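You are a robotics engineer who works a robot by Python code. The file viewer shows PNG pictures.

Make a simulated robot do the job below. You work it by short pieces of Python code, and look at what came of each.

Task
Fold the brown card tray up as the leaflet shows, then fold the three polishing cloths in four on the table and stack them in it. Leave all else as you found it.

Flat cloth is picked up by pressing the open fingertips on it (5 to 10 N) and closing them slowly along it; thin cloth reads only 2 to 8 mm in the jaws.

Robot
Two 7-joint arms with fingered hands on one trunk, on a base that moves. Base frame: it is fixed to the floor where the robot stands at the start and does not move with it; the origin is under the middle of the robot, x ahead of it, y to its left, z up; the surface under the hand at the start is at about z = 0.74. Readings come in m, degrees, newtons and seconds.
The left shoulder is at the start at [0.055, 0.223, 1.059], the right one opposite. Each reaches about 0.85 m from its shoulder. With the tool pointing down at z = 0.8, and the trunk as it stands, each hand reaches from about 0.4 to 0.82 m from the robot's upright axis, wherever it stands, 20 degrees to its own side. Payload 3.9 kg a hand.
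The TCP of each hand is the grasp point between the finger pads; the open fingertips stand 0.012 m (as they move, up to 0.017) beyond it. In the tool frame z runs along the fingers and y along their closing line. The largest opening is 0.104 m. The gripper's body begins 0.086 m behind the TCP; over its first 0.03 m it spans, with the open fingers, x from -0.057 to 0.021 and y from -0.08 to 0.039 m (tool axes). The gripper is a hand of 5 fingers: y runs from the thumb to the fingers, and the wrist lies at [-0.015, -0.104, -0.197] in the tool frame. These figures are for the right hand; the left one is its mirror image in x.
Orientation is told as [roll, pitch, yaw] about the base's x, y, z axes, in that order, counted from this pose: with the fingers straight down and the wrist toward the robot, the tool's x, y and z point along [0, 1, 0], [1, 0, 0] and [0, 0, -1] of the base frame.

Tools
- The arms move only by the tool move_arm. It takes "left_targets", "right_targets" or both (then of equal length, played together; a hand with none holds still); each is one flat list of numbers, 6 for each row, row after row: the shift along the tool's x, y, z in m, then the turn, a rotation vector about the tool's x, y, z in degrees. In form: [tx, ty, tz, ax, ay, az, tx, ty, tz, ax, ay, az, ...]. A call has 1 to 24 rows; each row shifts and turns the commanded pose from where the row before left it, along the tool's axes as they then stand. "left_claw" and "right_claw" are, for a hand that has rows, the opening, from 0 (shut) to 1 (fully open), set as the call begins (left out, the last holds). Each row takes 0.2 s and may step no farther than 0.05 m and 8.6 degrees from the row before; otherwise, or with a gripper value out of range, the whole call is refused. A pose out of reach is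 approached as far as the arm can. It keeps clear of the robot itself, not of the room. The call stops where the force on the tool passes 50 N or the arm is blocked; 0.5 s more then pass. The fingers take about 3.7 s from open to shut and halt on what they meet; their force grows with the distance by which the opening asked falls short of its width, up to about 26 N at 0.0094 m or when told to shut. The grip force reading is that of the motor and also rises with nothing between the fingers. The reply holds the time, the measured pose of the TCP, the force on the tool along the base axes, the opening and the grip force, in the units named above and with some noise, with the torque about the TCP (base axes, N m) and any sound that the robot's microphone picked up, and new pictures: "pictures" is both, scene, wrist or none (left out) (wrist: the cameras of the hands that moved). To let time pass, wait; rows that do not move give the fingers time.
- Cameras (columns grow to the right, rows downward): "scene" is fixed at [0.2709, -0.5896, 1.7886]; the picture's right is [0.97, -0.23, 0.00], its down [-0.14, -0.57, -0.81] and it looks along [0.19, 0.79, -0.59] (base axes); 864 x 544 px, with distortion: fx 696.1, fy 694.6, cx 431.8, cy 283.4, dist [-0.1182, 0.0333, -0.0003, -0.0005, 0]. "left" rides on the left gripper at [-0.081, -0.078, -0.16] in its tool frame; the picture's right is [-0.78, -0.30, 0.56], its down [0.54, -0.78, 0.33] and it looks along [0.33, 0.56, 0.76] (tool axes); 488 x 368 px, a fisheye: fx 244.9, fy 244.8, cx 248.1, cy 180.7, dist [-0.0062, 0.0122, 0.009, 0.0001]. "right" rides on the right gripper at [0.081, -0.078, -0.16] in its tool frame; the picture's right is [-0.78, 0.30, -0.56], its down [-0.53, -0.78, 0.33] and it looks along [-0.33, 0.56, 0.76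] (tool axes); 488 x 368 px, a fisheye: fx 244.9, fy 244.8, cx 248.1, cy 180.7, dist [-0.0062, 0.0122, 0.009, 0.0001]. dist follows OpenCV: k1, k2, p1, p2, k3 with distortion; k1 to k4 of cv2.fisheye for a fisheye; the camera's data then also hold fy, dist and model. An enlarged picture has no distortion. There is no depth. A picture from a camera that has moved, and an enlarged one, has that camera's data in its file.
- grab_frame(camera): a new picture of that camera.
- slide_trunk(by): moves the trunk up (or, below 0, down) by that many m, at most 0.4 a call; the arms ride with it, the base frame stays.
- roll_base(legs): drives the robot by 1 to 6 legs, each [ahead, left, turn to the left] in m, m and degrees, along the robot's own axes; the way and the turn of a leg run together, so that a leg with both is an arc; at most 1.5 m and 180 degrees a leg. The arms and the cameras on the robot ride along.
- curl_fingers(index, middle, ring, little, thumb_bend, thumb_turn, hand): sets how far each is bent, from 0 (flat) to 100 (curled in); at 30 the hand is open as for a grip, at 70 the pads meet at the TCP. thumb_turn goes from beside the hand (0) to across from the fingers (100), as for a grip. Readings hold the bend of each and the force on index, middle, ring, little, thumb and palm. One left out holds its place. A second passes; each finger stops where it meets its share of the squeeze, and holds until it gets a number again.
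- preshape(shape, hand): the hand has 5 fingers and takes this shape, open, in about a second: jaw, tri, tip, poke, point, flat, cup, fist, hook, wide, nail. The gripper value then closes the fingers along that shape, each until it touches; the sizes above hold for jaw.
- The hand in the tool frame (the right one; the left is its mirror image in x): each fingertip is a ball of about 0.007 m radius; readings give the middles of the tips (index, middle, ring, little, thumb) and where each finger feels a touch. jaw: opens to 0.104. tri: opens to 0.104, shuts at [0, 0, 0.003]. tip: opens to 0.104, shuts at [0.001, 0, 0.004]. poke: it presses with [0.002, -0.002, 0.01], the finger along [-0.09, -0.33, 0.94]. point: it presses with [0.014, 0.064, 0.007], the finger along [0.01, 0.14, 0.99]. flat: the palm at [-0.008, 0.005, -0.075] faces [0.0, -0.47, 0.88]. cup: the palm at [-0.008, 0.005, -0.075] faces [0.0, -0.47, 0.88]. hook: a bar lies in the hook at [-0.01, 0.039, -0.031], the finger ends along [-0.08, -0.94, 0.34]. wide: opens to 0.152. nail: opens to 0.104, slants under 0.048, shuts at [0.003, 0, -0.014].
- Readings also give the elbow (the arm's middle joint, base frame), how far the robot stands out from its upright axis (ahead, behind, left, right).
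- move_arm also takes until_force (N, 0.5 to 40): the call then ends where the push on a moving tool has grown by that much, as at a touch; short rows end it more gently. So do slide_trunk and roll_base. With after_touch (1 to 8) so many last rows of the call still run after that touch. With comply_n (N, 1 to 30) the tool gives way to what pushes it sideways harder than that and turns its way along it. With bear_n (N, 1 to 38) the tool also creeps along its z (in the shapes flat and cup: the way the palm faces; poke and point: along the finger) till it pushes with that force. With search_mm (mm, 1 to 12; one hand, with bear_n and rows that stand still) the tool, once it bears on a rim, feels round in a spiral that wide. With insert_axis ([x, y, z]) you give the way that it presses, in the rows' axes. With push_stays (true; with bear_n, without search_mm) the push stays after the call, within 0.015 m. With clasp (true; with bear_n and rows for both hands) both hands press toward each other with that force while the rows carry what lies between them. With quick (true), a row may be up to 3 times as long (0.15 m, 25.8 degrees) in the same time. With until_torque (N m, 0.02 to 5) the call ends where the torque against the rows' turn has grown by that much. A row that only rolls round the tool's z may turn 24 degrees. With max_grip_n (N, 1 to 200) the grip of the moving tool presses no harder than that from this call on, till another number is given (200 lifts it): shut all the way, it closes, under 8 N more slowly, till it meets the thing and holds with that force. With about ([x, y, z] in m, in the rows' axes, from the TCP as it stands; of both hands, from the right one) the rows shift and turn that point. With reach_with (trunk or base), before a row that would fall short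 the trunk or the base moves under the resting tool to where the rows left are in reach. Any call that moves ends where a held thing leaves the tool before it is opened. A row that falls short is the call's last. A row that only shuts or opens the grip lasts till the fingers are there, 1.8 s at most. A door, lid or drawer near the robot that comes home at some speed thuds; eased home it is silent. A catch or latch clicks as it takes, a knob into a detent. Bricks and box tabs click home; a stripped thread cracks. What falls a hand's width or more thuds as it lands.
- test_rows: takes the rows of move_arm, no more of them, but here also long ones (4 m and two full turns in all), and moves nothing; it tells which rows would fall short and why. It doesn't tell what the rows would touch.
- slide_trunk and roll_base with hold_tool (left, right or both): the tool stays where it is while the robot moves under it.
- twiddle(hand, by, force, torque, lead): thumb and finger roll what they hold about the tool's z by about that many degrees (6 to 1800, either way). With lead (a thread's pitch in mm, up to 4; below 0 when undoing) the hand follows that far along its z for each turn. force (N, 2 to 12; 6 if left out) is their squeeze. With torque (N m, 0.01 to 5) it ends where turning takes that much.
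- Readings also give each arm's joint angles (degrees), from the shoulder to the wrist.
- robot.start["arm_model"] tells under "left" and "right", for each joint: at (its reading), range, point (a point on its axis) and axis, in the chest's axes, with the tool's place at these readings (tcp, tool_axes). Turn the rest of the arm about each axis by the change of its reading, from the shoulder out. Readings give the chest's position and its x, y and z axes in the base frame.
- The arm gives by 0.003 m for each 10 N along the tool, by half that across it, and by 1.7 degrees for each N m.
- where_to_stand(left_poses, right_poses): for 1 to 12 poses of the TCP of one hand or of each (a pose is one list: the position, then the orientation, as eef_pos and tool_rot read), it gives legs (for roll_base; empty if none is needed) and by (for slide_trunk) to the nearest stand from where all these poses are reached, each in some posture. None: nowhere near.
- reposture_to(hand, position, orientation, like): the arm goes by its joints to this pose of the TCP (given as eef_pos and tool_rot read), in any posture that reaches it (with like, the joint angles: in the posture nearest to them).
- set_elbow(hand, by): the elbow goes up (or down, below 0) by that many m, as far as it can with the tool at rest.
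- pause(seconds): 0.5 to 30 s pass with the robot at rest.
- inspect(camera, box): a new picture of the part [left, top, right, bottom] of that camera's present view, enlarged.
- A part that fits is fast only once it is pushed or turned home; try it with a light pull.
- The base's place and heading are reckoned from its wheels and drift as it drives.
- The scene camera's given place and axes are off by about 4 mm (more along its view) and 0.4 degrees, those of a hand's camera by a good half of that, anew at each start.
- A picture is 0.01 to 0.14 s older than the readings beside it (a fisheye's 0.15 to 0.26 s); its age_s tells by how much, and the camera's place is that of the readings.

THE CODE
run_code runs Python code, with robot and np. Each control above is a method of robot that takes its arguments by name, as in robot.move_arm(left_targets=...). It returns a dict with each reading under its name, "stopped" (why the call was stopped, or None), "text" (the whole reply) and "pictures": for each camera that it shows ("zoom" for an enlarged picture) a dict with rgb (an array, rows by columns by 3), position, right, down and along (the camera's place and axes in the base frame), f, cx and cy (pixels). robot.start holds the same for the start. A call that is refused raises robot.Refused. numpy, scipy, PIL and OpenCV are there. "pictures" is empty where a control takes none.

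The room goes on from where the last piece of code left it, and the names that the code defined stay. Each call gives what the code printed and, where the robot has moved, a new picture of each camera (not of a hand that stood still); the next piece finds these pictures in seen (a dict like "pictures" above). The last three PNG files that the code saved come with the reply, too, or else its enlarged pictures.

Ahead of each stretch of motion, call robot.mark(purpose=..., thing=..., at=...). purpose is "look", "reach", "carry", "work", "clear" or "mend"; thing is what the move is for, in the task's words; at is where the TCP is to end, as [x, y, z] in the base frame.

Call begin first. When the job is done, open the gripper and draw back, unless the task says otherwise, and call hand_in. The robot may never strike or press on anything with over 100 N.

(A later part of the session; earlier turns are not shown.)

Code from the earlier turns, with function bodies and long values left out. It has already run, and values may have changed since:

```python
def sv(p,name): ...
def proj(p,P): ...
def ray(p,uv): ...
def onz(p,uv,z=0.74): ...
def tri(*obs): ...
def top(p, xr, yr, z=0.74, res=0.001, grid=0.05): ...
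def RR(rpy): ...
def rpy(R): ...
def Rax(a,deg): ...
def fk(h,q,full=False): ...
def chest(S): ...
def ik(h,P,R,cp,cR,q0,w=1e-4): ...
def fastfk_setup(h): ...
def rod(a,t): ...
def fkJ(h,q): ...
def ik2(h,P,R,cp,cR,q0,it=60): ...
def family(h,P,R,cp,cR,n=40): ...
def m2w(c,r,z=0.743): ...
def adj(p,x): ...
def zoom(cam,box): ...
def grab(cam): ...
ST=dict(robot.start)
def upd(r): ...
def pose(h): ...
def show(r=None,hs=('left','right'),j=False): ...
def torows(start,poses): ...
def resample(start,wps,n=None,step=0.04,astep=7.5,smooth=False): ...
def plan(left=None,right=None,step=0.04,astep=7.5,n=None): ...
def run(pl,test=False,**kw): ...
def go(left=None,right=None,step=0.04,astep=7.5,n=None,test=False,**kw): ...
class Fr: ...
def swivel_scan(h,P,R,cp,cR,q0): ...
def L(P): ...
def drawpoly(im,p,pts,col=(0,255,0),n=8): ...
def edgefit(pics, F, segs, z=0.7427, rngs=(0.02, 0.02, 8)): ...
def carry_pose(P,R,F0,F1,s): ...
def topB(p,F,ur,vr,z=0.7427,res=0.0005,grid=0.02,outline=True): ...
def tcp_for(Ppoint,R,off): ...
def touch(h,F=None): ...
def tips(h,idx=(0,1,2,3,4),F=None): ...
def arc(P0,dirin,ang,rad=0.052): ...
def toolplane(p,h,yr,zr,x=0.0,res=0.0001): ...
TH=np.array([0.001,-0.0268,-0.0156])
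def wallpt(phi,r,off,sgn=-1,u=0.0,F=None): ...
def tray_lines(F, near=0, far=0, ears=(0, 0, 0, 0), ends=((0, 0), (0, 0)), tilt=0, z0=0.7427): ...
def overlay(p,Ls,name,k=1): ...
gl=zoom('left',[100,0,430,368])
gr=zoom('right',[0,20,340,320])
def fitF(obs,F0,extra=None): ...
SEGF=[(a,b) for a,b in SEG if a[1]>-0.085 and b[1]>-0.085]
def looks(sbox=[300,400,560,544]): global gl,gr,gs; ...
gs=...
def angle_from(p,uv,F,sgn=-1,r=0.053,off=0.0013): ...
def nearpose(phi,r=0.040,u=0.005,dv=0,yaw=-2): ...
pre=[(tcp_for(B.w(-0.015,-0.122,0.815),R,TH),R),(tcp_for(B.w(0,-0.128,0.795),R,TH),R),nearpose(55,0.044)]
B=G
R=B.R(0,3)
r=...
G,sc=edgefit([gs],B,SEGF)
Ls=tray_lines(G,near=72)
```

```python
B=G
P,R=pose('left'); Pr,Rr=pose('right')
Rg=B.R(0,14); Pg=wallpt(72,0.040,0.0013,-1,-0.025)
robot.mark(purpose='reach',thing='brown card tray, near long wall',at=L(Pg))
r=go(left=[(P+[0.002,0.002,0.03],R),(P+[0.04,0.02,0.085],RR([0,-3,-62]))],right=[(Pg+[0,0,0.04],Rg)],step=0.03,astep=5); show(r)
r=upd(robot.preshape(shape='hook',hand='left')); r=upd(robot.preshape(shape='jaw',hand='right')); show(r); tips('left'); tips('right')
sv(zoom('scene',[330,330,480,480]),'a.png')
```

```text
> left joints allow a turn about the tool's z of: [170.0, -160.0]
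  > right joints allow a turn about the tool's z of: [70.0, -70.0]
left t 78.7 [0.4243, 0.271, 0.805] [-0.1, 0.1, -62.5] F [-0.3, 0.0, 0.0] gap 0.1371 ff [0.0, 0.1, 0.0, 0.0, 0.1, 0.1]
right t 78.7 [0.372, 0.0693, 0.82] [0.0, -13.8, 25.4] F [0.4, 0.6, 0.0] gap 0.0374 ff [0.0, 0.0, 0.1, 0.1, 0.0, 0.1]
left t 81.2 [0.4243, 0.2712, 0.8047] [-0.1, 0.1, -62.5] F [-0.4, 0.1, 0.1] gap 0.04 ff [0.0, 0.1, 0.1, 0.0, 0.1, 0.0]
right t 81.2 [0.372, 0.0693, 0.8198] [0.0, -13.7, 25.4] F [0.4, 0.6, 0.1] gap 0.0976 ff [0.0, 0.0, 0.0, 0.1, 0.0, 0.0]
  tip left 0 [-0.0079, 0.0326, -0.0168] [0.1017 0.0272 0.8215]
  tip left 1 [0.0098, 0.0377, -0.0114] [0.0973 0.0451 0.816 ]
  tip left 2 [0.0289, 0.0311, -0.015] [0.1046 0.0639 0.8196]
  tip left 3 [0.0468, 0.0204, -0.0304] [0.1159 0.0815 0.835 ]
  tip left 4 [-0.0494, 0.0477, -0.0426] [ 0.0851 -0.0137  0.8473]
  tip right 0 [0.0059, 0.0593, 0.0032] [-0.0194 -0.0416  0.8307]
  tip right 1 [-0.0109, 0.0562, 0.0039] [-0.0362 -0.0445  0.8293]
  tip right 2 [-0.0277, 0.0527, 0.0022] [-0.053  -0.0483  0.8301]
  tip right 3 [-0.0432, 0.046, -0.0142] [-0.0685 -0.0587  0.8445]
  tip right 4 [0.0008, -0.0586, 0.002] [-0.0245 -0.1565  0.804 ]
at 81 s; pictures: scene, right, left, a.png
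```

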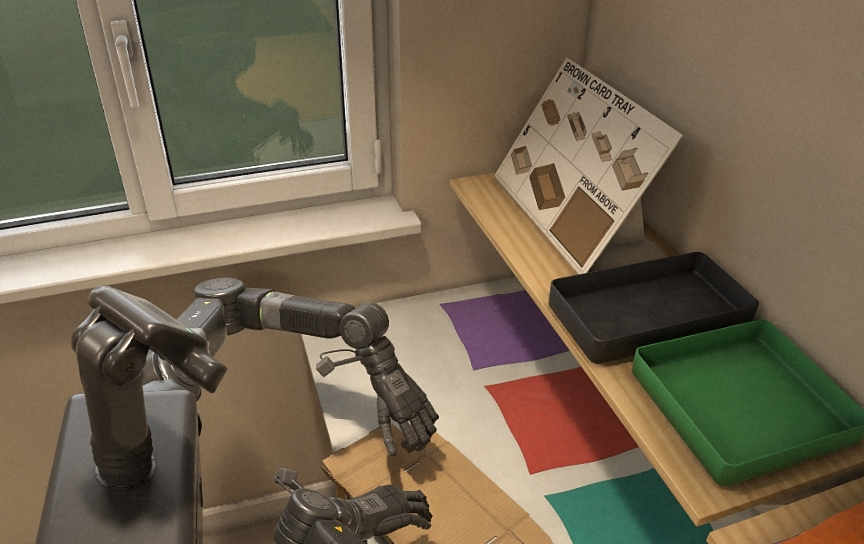

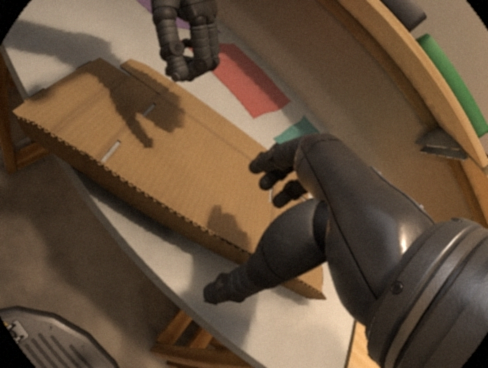

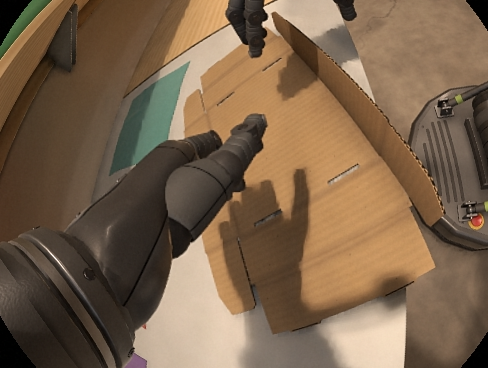

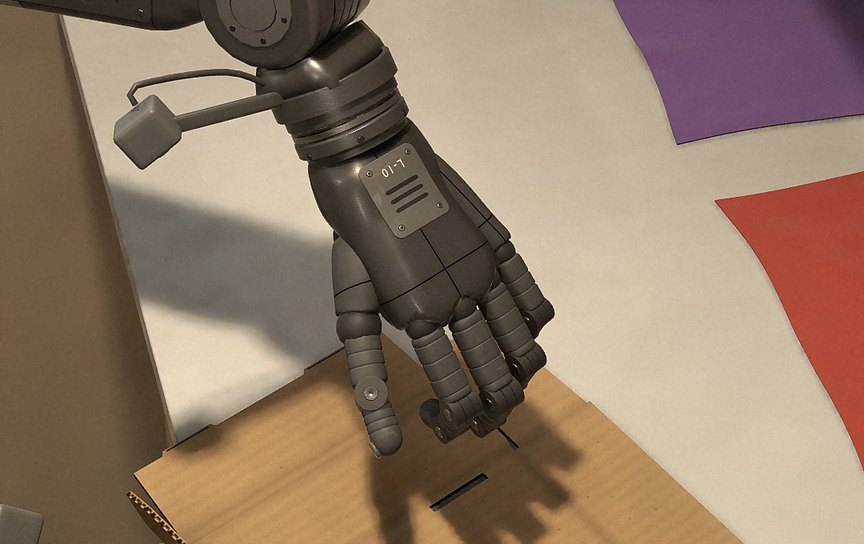

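```python
gs=zoom('scene',[300,400,560,544]); G,sc=edgefit([gs],B,SEGF); print(G.c,G.a,sc); B=G
B3=Fr((0.463,0.10),1)
HK=np.array([-0.008,0.0326,-0.0168])
Rl=B3.R(-12,-8); Pl=tcp_for(B3.w(0.06,0.162,0.80),Rl,HK)
Rg=B.R(0,14); Pg=wallpt(72,0.040,0.0013,-1,-0.025)
P,R=pose('left')
pl=plan(left=[(P+[0.06,-0.01,0.01],RR([0,3,-45])),(Pl,Rl)],right=[(Pg,Rg)],step=0.025,astep=5); run(pl,test=True)
robot.mark(purpose='reach',thing='brown card tray, near long wall',at=L(Pg))
r=run(pl,right_claw=0.2); show(r,j=True)
r=run({'right':[pose('right')]*5},right_claw=0,max_grip_n=10); show(r); touch('right'); tips('right')
sv(zoom('right',[120,120,320,320]),'a.png')
```

```text
[0.4504 0.1352 0.    ] 25.4708198860707 -11.615507
11 rows; test: every row is in reach
left fingertips at the last pose, as now bent (base frame): [[0.625, 0.163, 0.8], [0.631, 0.18, 0.794], [0.63, 0.199, 0.799], [0.625, 0.217, 0.816], [0.635, 0.118, 0.823]]
right fingertips at the last pose, as now bent (base frame): [[0.42, 0.1, 0.792], [0.427, 0.085, 0.791], [0.432, 0.068, 0.793], [0.43, 0.051, 0.807], [0.319, 0.047, 0.764]]
  > left joints allow a turn about the tool's z of: [100.0, -130.0]
  > right joints allow a turn about the tool's z of: [70.0, -140.0]
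left t 84.1 [0.5922, 0.1764, 0.788] [0.2, 7.9, -11.1] F [-0.2, -0.2, -0.5] gap 0.04 ff [0.0, 0.0, 0.0, 0.0, 0.0, 0.0] q [64.6, 33.2, -49.2, 91.7, 45.5, -83.7, 30.3] el [0.295, 0.39, 0.912]
right t 84.1 [0.3709, 0.0696, 0.7798] [0.0, -14.3, 25.3] F [0.0, 0.3, 0.2] gap 0.0206 ff [0.1, 0.0, 0.1, 0.0, 0.1, 0.1] q [86.4, 13.5, -105.5, 129.6, 17.4, -89.0, 96.9] el [0.368, -0.281, 0.985]
  > right joints allow a turn about the tool's z of: [70.0, -140.0]
left t 85.8 [0.592, 0.1768, 0.7877] [0.2, 7.9, -11.2] F [-0.3, 0.1, -0.4] gap 0.04 ff [0.0, 0.0, 0.0, 0.0, 0.0, 0.0]
right t 85.8 [0.371, 0.0697, 0.7801] [0.0, -14.4, 25.4] F [0.2, 0.6, 0.6] gap 0.0 ff [5.9, 1.3, 2.2, 0.3, 9.8, 0.0]
  touch right 0 [0.0059, 0.0, 0.0052] [-0.0191 -0.0985  0.7751]
  touch right 1 [-0.0106, 0.0004, 0.0044] [-0.0356 -0.0984  0.7759]
  touch right 2 [-0.0271, -0.0003, 0.0021] [-0.0521 -0.0997  0.778 ]
  touch right 3 [-0.0416, -0.0035, -0.011] [-0.0666 -0.106   0.7899]
  touch right 4 [0.0006, -0.0025, 0.0022] [-0.0244 -0.1017  0.7773]
  tip right 0 [0.006, 0.0053, 0.0039] [-0.019  -0.0937  0.7776]
  tip right 1 [-0.0111, 0.006, 0.0033] [-0.0361 -0.0932  0.7784]
  tip right 2 [-0.0266, 0.0038, 0.0005] [-0.0516 -0.0961  0.7806]
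  tip right 3 [-0.0423, 0.002, -0.0114] [-0.0673 -0.1008  0.7916]
  tip right 4 [0.0004, -0.0076, 0.0033] [-0.0246 -0.1064  0.775 ]
at 86 s; pictures: scene, right, left, a.png
```

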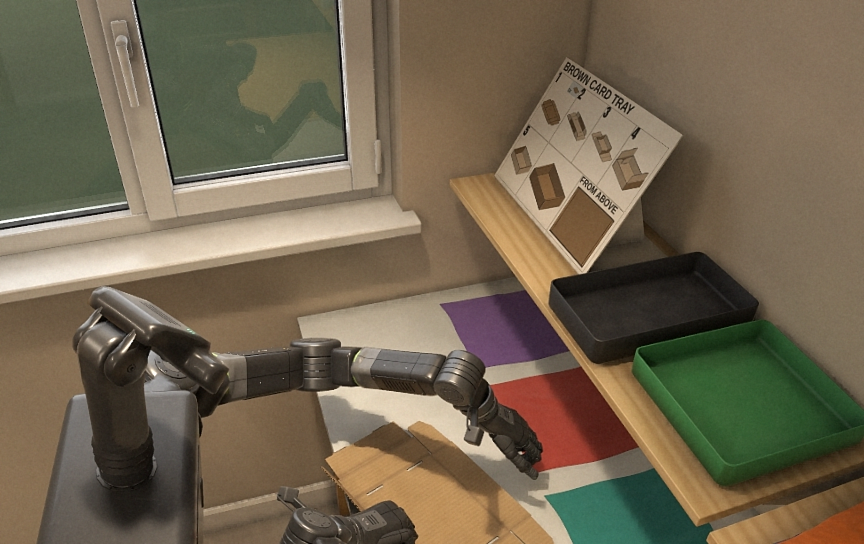

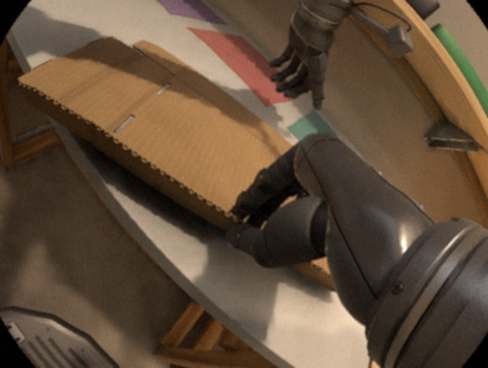

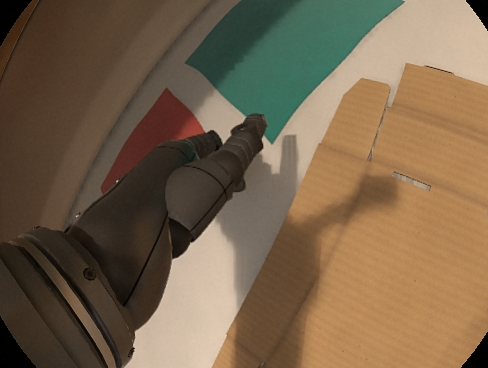

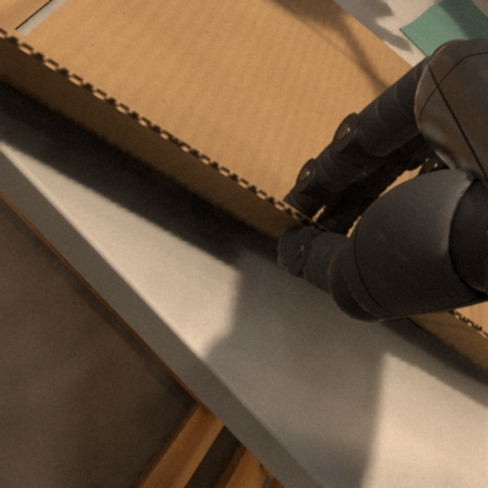

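```python
P,R=pose('right')
pl={'right':[carry_pose(P,R,B,B3,s) for s in (0.05,0.18,0.34,0.5,0.66,0.82,0.95,1)]}; run(pl,test=True)
robot.mark(purpose='carry',thing='brown card tray',at=L(pl['right'][-1][0]))
r=run(pl); show(r,j=True)
gl=grab('left'); gr=zoom('right',[0,0,320,320]); gs=zoom('scene',[300,400,560,544])
for pics in ([gl],[gs],[gr]):
    G,sc=edgefit(pics,B3,SEGF); print(G.c,G.a,sc)
overlay(gr,tray_lines(B3,near=72),'b.png',2); overlay(gl,tray_lines(B3,near=72),'a.png',2)
```

```text
8 rows; test: every row is in reach
right fingertips at the last pose, as now bent (base frame): [[0.369, 0.08, 0.778], [0.37, 0.063, 0.779], [0.368, 0.047, 0.78], [0.363, 0.032, 0.792], [0.356, 0.074, 0.775]]
  > right joints allow a turn about the tool's z of: [0.0, -100.0]
left t 87.8 [0.592, 0.1768, 0.7877] [0.2, 7.9, -11.2] F [-0.4, 0.0, -0.3] gap 0.04 ff [0.0, 0.0, 0.0, 0.0, 0.1, 0.1] q [64.6, 33.3, -49.1, 91.8, 45.5, -83.8, 30.2] el [0.295, 0.39, 0.911]
right t 87.8 [0.3631, 0.0739, 0.7804] [-0.2, -14.1, 1.2] F [0.2, 0.1, 0.6] gap 0.0 ff [6.7, 0.9, 1.8, 0.3, 9.5, 0.0] q [80.2, 0.7, -101.1, 122.5, 21.5, -115.3, 110.9] el [0.364, -0.207, 0.95]
[0.4634 0.1016 0.    ] 1.3636757132762622 -12.844441
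[0.463  0.1002 0.    ] 1.1543704441034226 -12.570749
[0.4634 0.1019 0.    ] 2.6446406711741433 -5.3427577
at 88 s; pictures: scene, right, b.png, a.png
```

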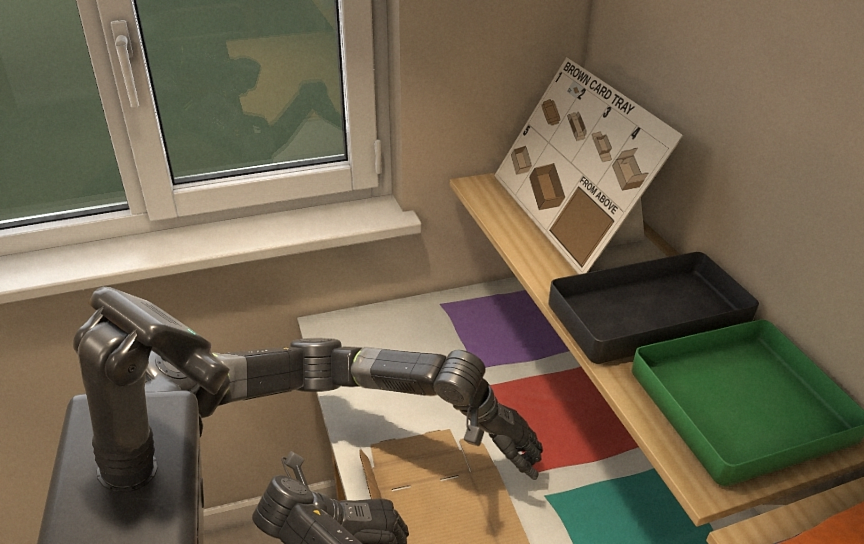

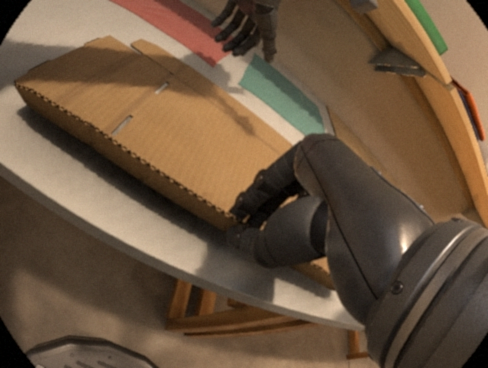

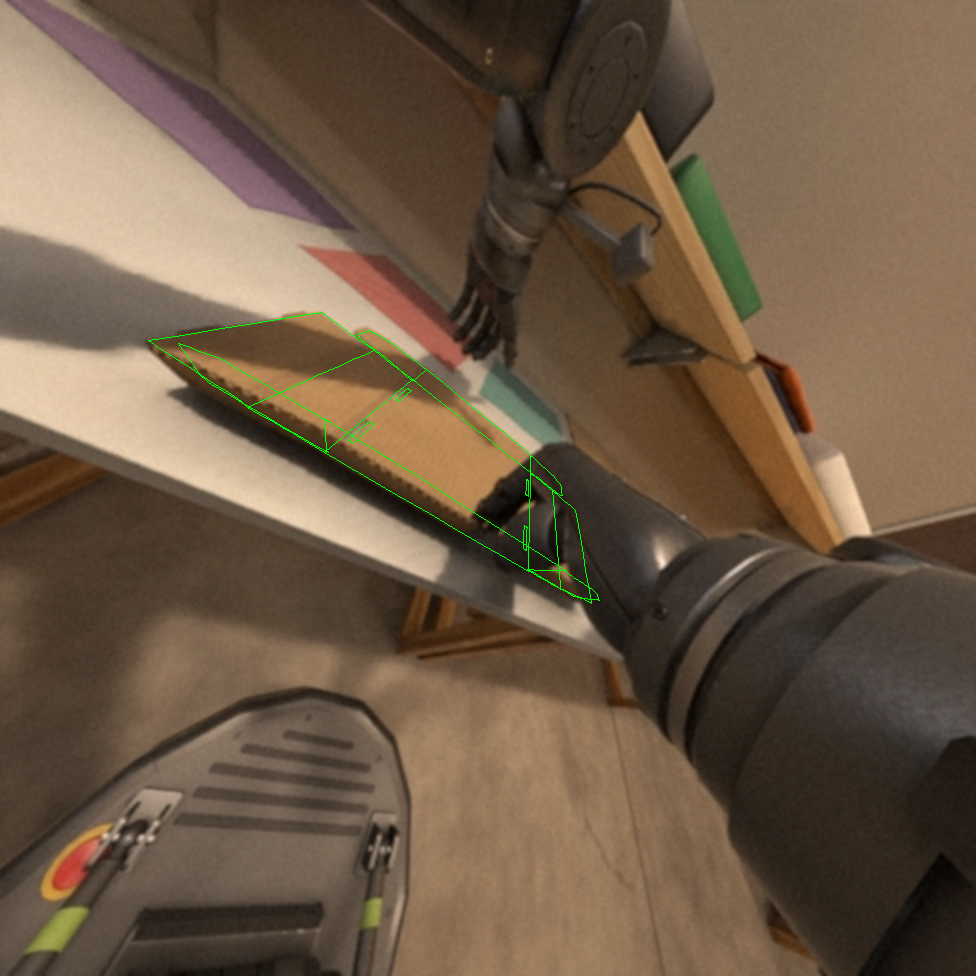

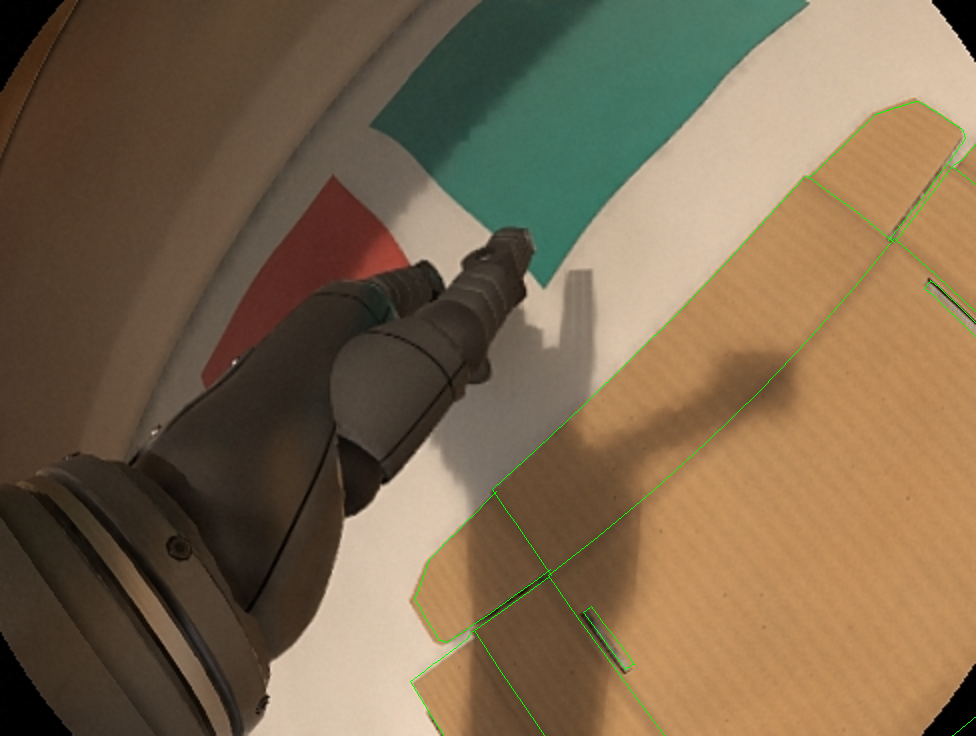

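```python
B=Fr((0.4632,0.101),1.3)
P,R=pose('right'); Pw0=P.copy()
def lean(a,r=0.041): return Pw0-B.v*r*(np.cos(np.radians(a))-np.cos(np.radians(72)))+np.array([0,0,r*(np.sin(np.radians(a))-np.sin(np.radians(72)))-0.0012])
robot.mark(purpose='work',thing='brown card tray',at=L(lean(52)))
r=run({'right':[(lean(a),R) for a in (71,66,61,56,52)]}); show(r,j=True)
gl=zoom('left',[200,30,488,368]); gr=zoom('right',[20,20,320,320]); gs=zoom('scene',[340,410,560,544])
overlay(gr,tray_lines(B,near=72),'b.png',2); overlay(gl,tray_lines(B,near=72),'a.png',2); overlay(gs,tray_lines(B,near=72),'c.png',1)
```

```text
> right joints allow a turn about the tool's z of: [40.0, -120.0]
left t 89.3 [0.592, 0.1768, 0.7874] [0.2, 7.9, -11.2] F [-0.3, 0.0, 0.0] gap 0.04 ff [0.0, 0.1, 0.0, 0.0, 0.1, 0.1] q [64.6, 33.3, -49.1, 91.8, 45.5, -83.7, 30.2] el [0.295, 0.39, 0.911]
right t 89.3 [0.3526, 0.0738, 0.7753] [0.0, -14.8, 1.0] F [2.7, 0.8, 6.8] gap 0.0 ff [12.1, 2.9, 2.7, 0.1, 11.4, 0.0] q [82.6, -1.2, -105.0, 123.2, 23.5, -115.7, 116.6] el [0.367, -0.197, 0.962]
at 89 s; pictures: scene, right, b.png, a.png, c.png
```

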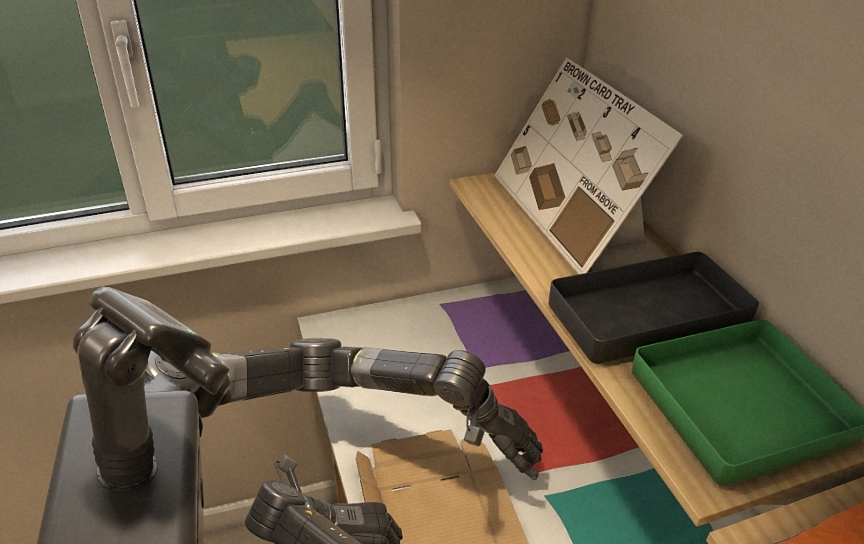

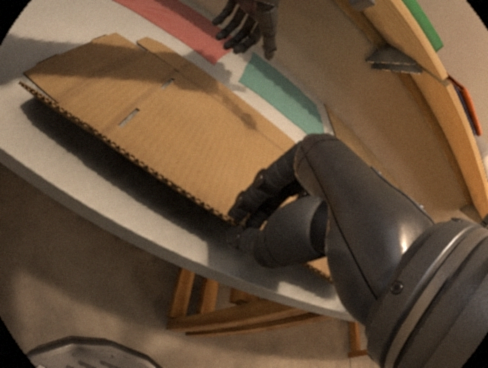

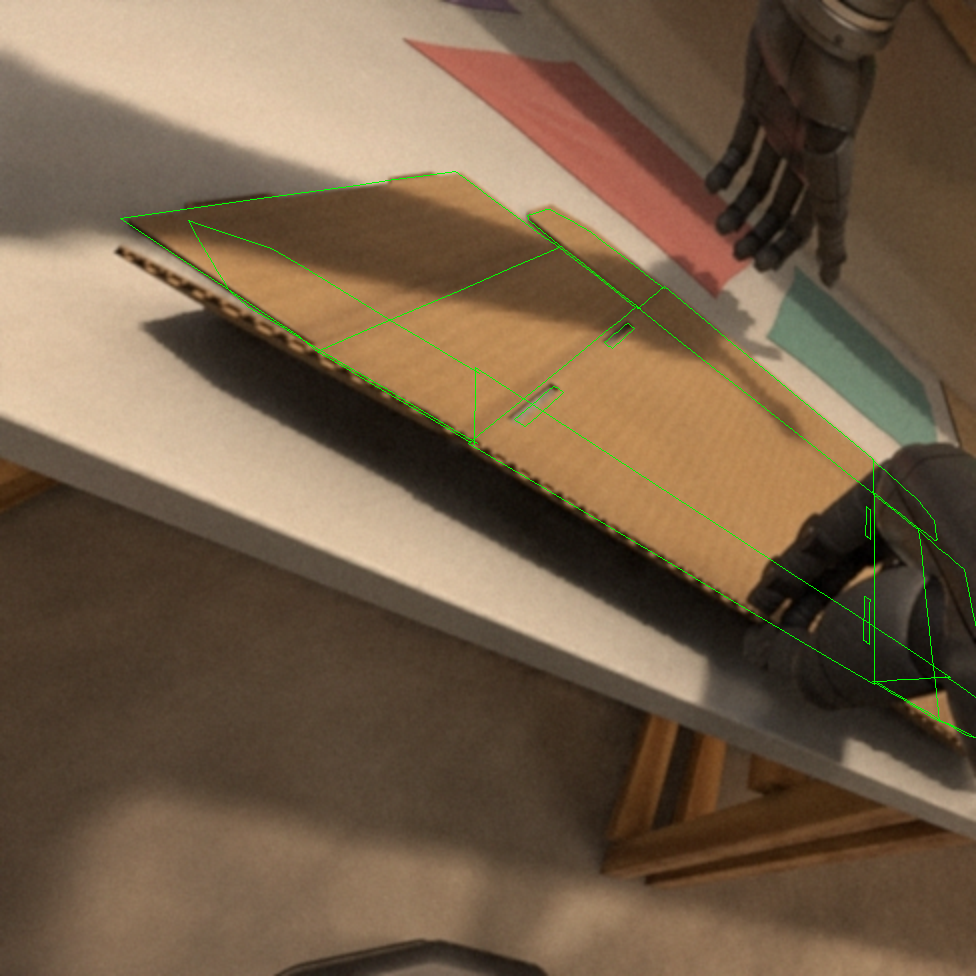

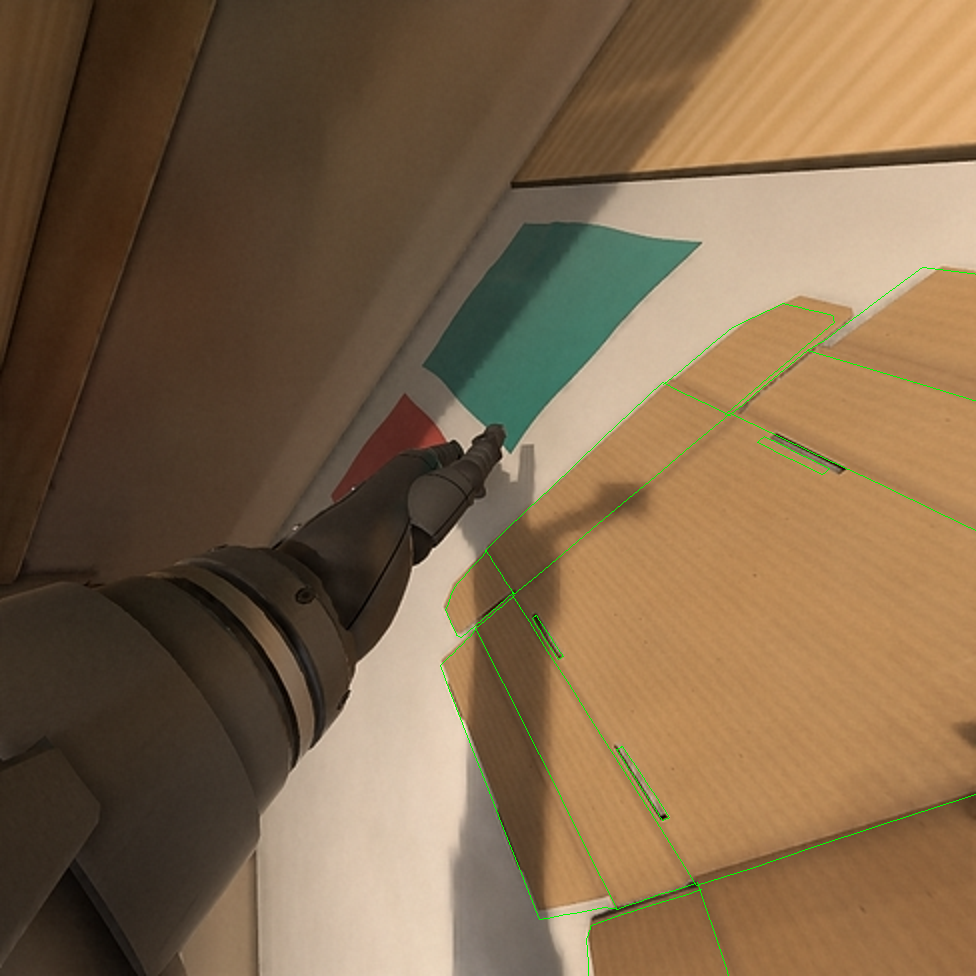

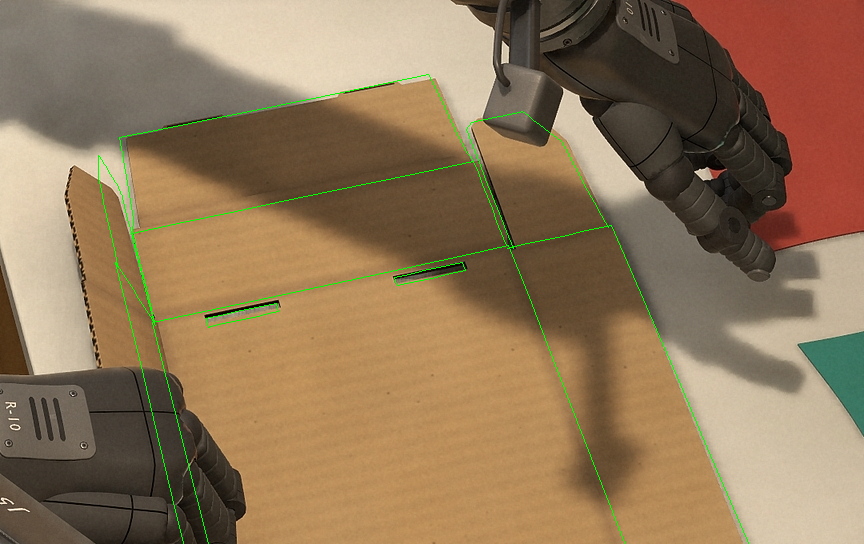

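```python
CMDR=(lean(52),R)
def runc(start,h,poses,**kw):
    return upd(robot.move_arm(**{h+'_targets':torows(start,poses)},**kw))
robot.mark(purpose='work',thing='brown card tray',at=L(lean(41)))
r=runc(CMDR,'right',[(lean(a),R) for a in (48,44,41)]); CMDR=(lean(41),R); show(r,j=True); touch('right')
gl=zoom('left',[200,30,488,368]); gr=zoom('right',[20,20,320,320]); gs=zoom('scene',[340,410,560,544])
overlay(gr,tray_lines(B,near=72),'b.png',2); overlay(gs,tray_lines(B,near=72),'c.png',1)
```

```text
> right joints allow a turn about the tool's z of: [40.0, -140.0]
left t 90.3 [0.5918, 0.1768, 0.7875] [0.2, 7.9, -11.2] F [-0.2, 0.4, -0.2] gap 0.04 ff [0.0, 0.0, 0.1, 0.0, 0.1, 0.0] q [64.5, 33.2, -49.2, 91.6, 45.5, -83.6, 30.2] el [0.295, 0.39, 0.912]
right t 90.3 [0.3475, 0.0738, 0.7723] [0.0, -15.3, 0.8] F [4.0, 0.4, 12.7] gap 0.0 ff [15.6, 7.8, 2.6, 0.0, 14.1, 0.1] q [83.1, -2.2, -106.7, 123.2, 23.9, -115.9, 118.8] el [0.367, -0.191, 0.966]
  touch right 0 [0.007, 0.0031, 0.0069] [-0.0176 -0.1114  0.7665]
  touch right 1 [-0.0145, 0.0054, 0.0107] [-0.0391 -0.1084  0.7634]
  touch right 2 [-0.0286, 0.0009, 0.0036] [-0.0532 -0.1147  0.7691]
  touch right 4 [0.001, -0.0093, -0.0083] [-0.0235 -0.1274  0.7779]
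at 90 s; pictures: scene, right, b.png, c.png
```

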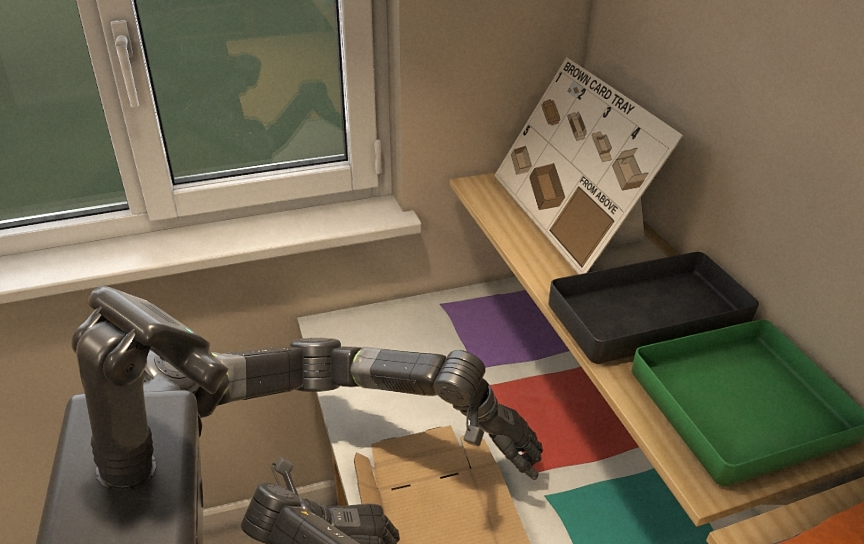

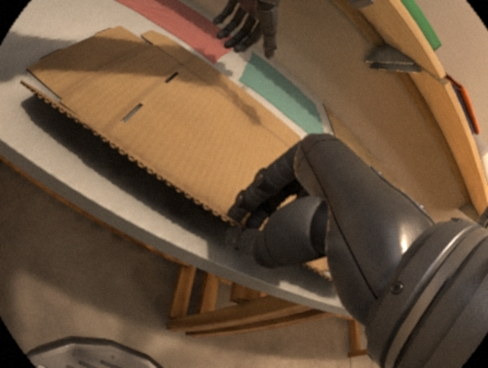

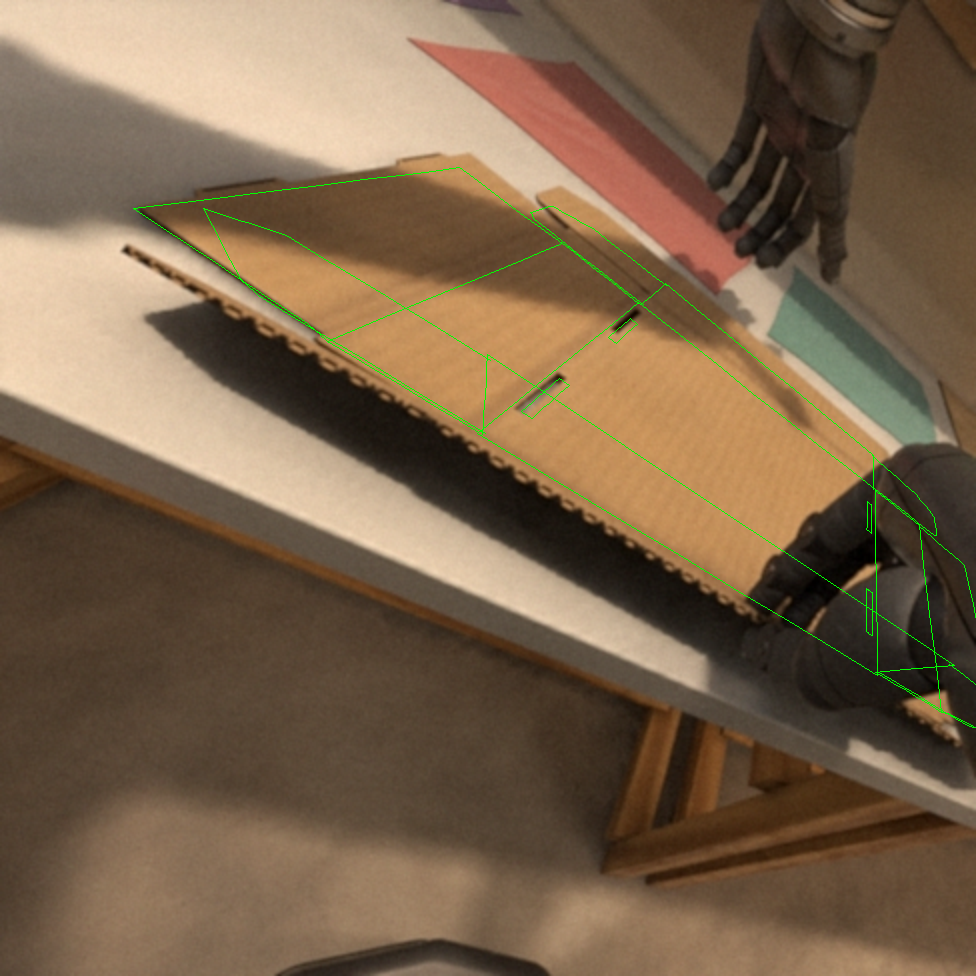

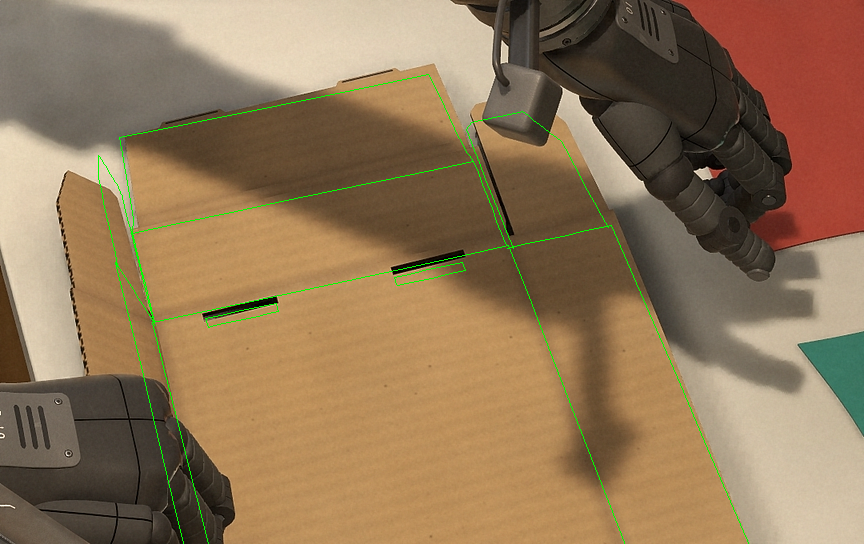

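```python
print(B.l(tri((gs,(616,209)),(gr,(668/2,268/2)))[0]), B.l(tri((gs,(435,64)),(gr,(470/2,154/2)))[0]))
R2=R@Rax([1,0,0],-4.5)
r=runc(CMDR,'right',[(lean(40),R@Rax([1,0,0],-2)),(lean(39.5),R2)]); CMDR=(lean(39.5),R2); show(r,j=True); touch('right')
gr=zoom('right',[100,20,260,140]); gs=zoom('scene',[400,410,560,544]); gl=zoom('left',[220,40,480,340])
overlay(gr,tray_lines(B,near=72),'b.png',2); overlay(gs,tray_lines(B,near=72),'c.png',1); overlay(gl,tray_lines(B,near=72),'a.png',2)
```

```text
[0.1132 0.1424 0.7515] [0.2236 0.0834 0.7523]
  > right joints allow a turn about the tool's z of: [30.0, -150.0]
left t 91.2 [0.5917, 0.1769, 0.7881] [0.2, 7.8, -11.2] F [-0.2, 0.2, -0.4] gap 0.04 ff [0.1, 0.0, 0.0, 0.1, 0.0, 0.0] q [64.5, 33.2, -49.2, 91.6, 45.5, -83.5, 30.1] el [0.295, 0.39, 0.912]
right t 91.2 [0.3457, 0.0737, 0.7705] [0.2, -19.8, 0.6] F [1.5, 0.4, 11.9] gap 0.0 ff [14.1, 5.6, 2.9, 0.1, 12.8, 0.0] q [88.8, -6.5, -113.9, 123.2, 26.2, -116.0, 128.4] el [0.371, -0.168, 0.997]
  touch right 0 [0.0059, 0.0032, 0.0065] [-0.0188 -0.1128  0.7655]
  touch right 1 [-0.0149, 0.0051, 0.01] [-0.0396 -0.1101  0.7628]
  touch right 2 [-0.0283, 0.0007, 0.0036] [-0.0529 -0.1165  0.7673]
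  touch right 4 [0.0009, -0.0094, -0.0088] [-0.0236 -0.1299  0.7756]
at 91 s; pictures: scene, right, b.png, c.png, a.png
```

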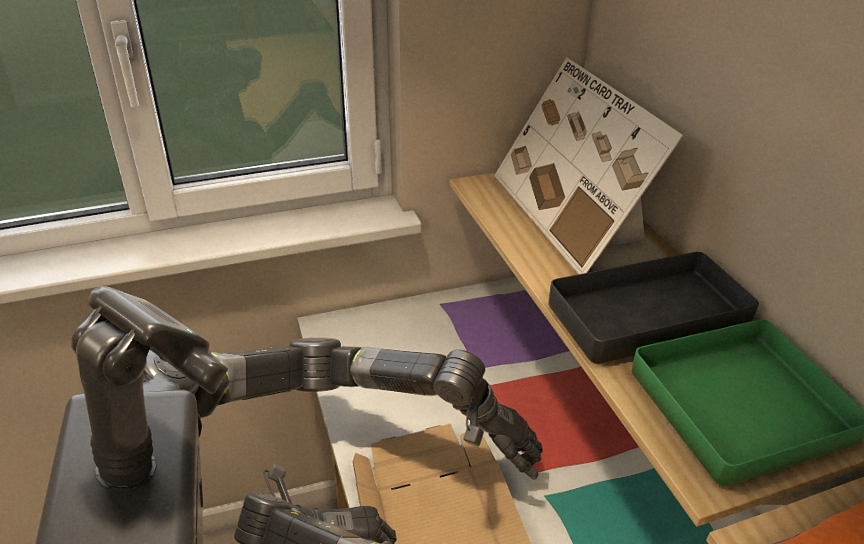

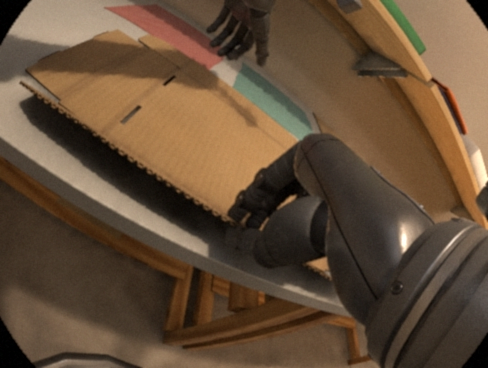

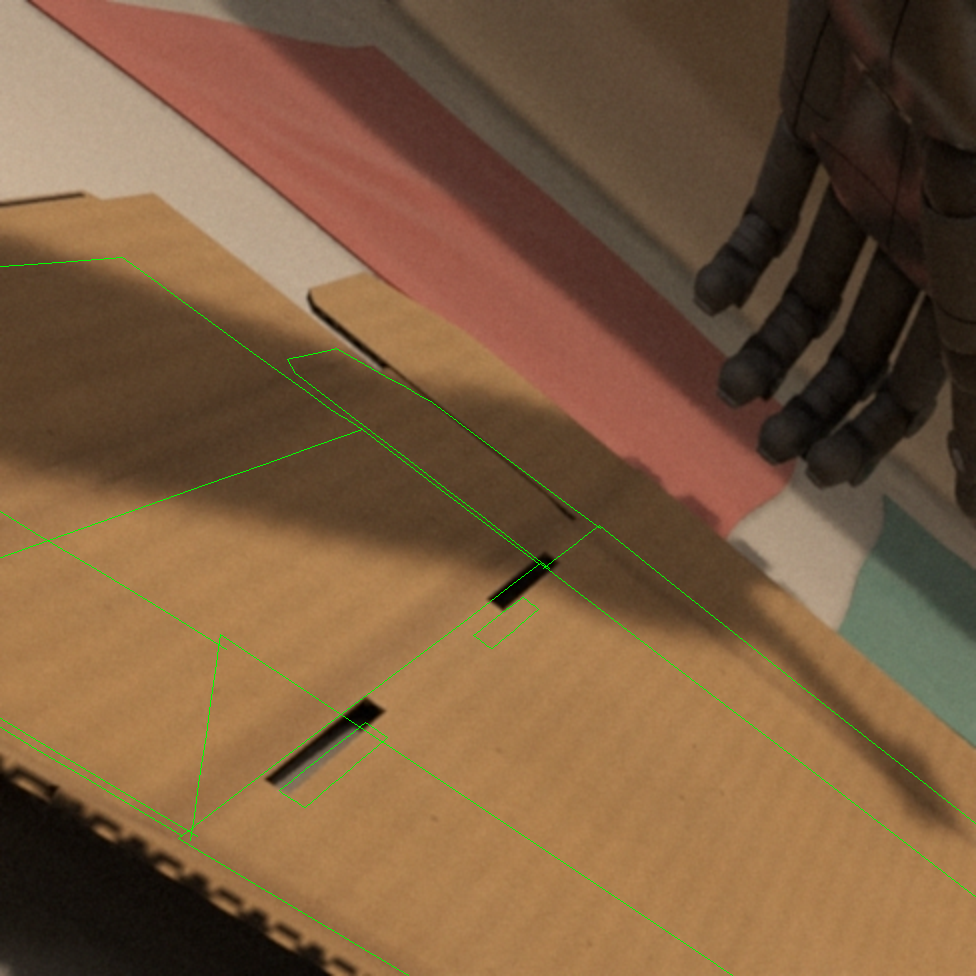

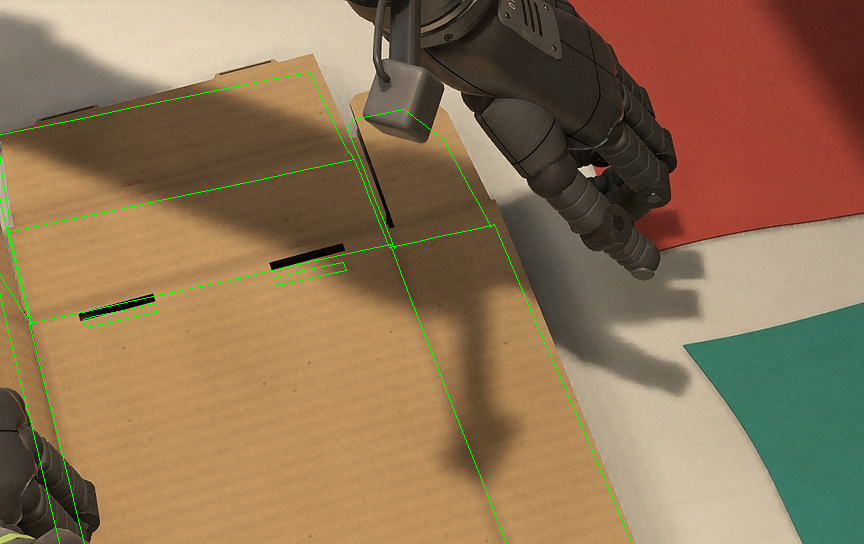

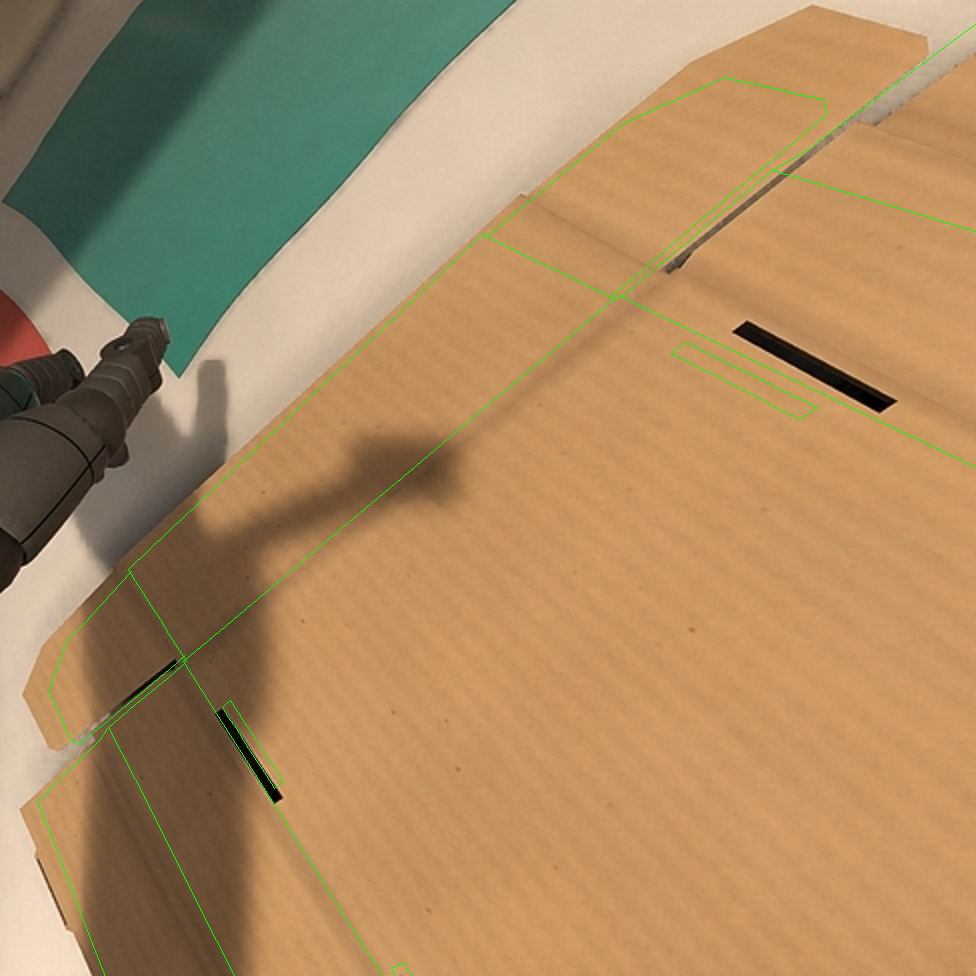

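```python
for a,b in [((496,199),(116/2,569/2)),((314,54),(20/2,809/2))]:
    X,e=tri((gs,a),(gl,b)); print(B.l(X),e)
X,e=tri((gs,(314,54)),(gr,(153/2,194/2))); print(B.l(X),e)
```

```text
[0.1019 0.1345 0.7709] [np.float64(0.0015041763188518387), np.float64(0.0015041763188516283)]
[0.2234 0.0821 0.7576] [np.float64(0.0005920731546409178), np.float64(0.0005920731546411544)]
[0.2227 0.0818 0.7602] [np.float64(0.0008058277393930825), np.float64(0.0008058277393929453)]
at 91 s; pictures: none, as the robot has not moved
```

```python
Rl=B.R(-6,-4,-3)
def hookpose(v,z,u=0.058,R=None): R=Rl if R is None else R; return tcp_for(B.w(u,v,z),R,HK),R
print([(B.l(hookpose(0.128,0.7575)[0]+Rl@np.array(t))).round(4) for t in ST['left_fingertips']])
robot.mark(purpose='reach',thing='brown card tray, far long wall',at=L(hookpose(0.128,0.7575)[0]))
r=run({'left':[hookpose(0.160,0.785),hookpose(0.157,0.770),hookpose(0.154,0.761),hookpose(0.150,0.758),hookpose(0.142,0.7575),hookpose(0.134,0.7575),hookpose(0.128,0.7575)]}); show(r); touch('left'); tips('left')
gr=zoom('right',[150,20,300,140]); gs=zoom('scene',[440,420,560,544]); sv(gr,'a.png'); sv(gs,'b.png')
```

```text
[array([0.0581, 0.128 , 0.7575]), array([0.0749, 0.1344, 0.7508]), array([0.0947, 0.1301, 0.7539]), array([0.1143, 0.1224, 0.769 ]), array([0.0164, 0.1407, 0.7843])]
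  > left joints allow a turn about the tool's z of: [150.0, -150.0]
left t 93.1 [0.56, 0.1745, 0.7436] [-2.5, 4.0, -4.7] F [9.2, 4.5, 0.7] gap 0.04 ff [2.4, 0.1, 0.0, 9.0, 0.0, 0.0]
right t 93.1 [0.3437, 0.073, 0.7713] [0.2, -19.5, 0.7] F [-3.5, -4.0, 14.4] gap 0.0 ff [13.6, 3.3, 3.2, 0.1, 13.1, 0.0]
  touch left 0 [-0.0076, 0.0311, -0.0198] [0.0612 0.13   0.7615]
  touch left 3 [0.0461, 0.0218, -0.0239] [0.1157 0.1265 0.7639]
  tip left 0 [-0.0078, 0.0342, -0.0166] [0.0606 0.1328 0.7581]
  tip left 1 [0.0098, 0.0377, -0.0114] [0.0775 0.1377 0.7519]
  tip left 2 [0.0289, 0.0311, -0.015] [0.0973 0.1333 0.7551]
  tip left 3 [0.048, 0.0254, -0.0306] [0.1174 0.1308 0.7702]
  tip left 4 [-0.0494, 0.0477, -0.0426] [0.0188 0.1439 0.7849]
at 93 s; pictures: scene, left, a.png, b.png
```

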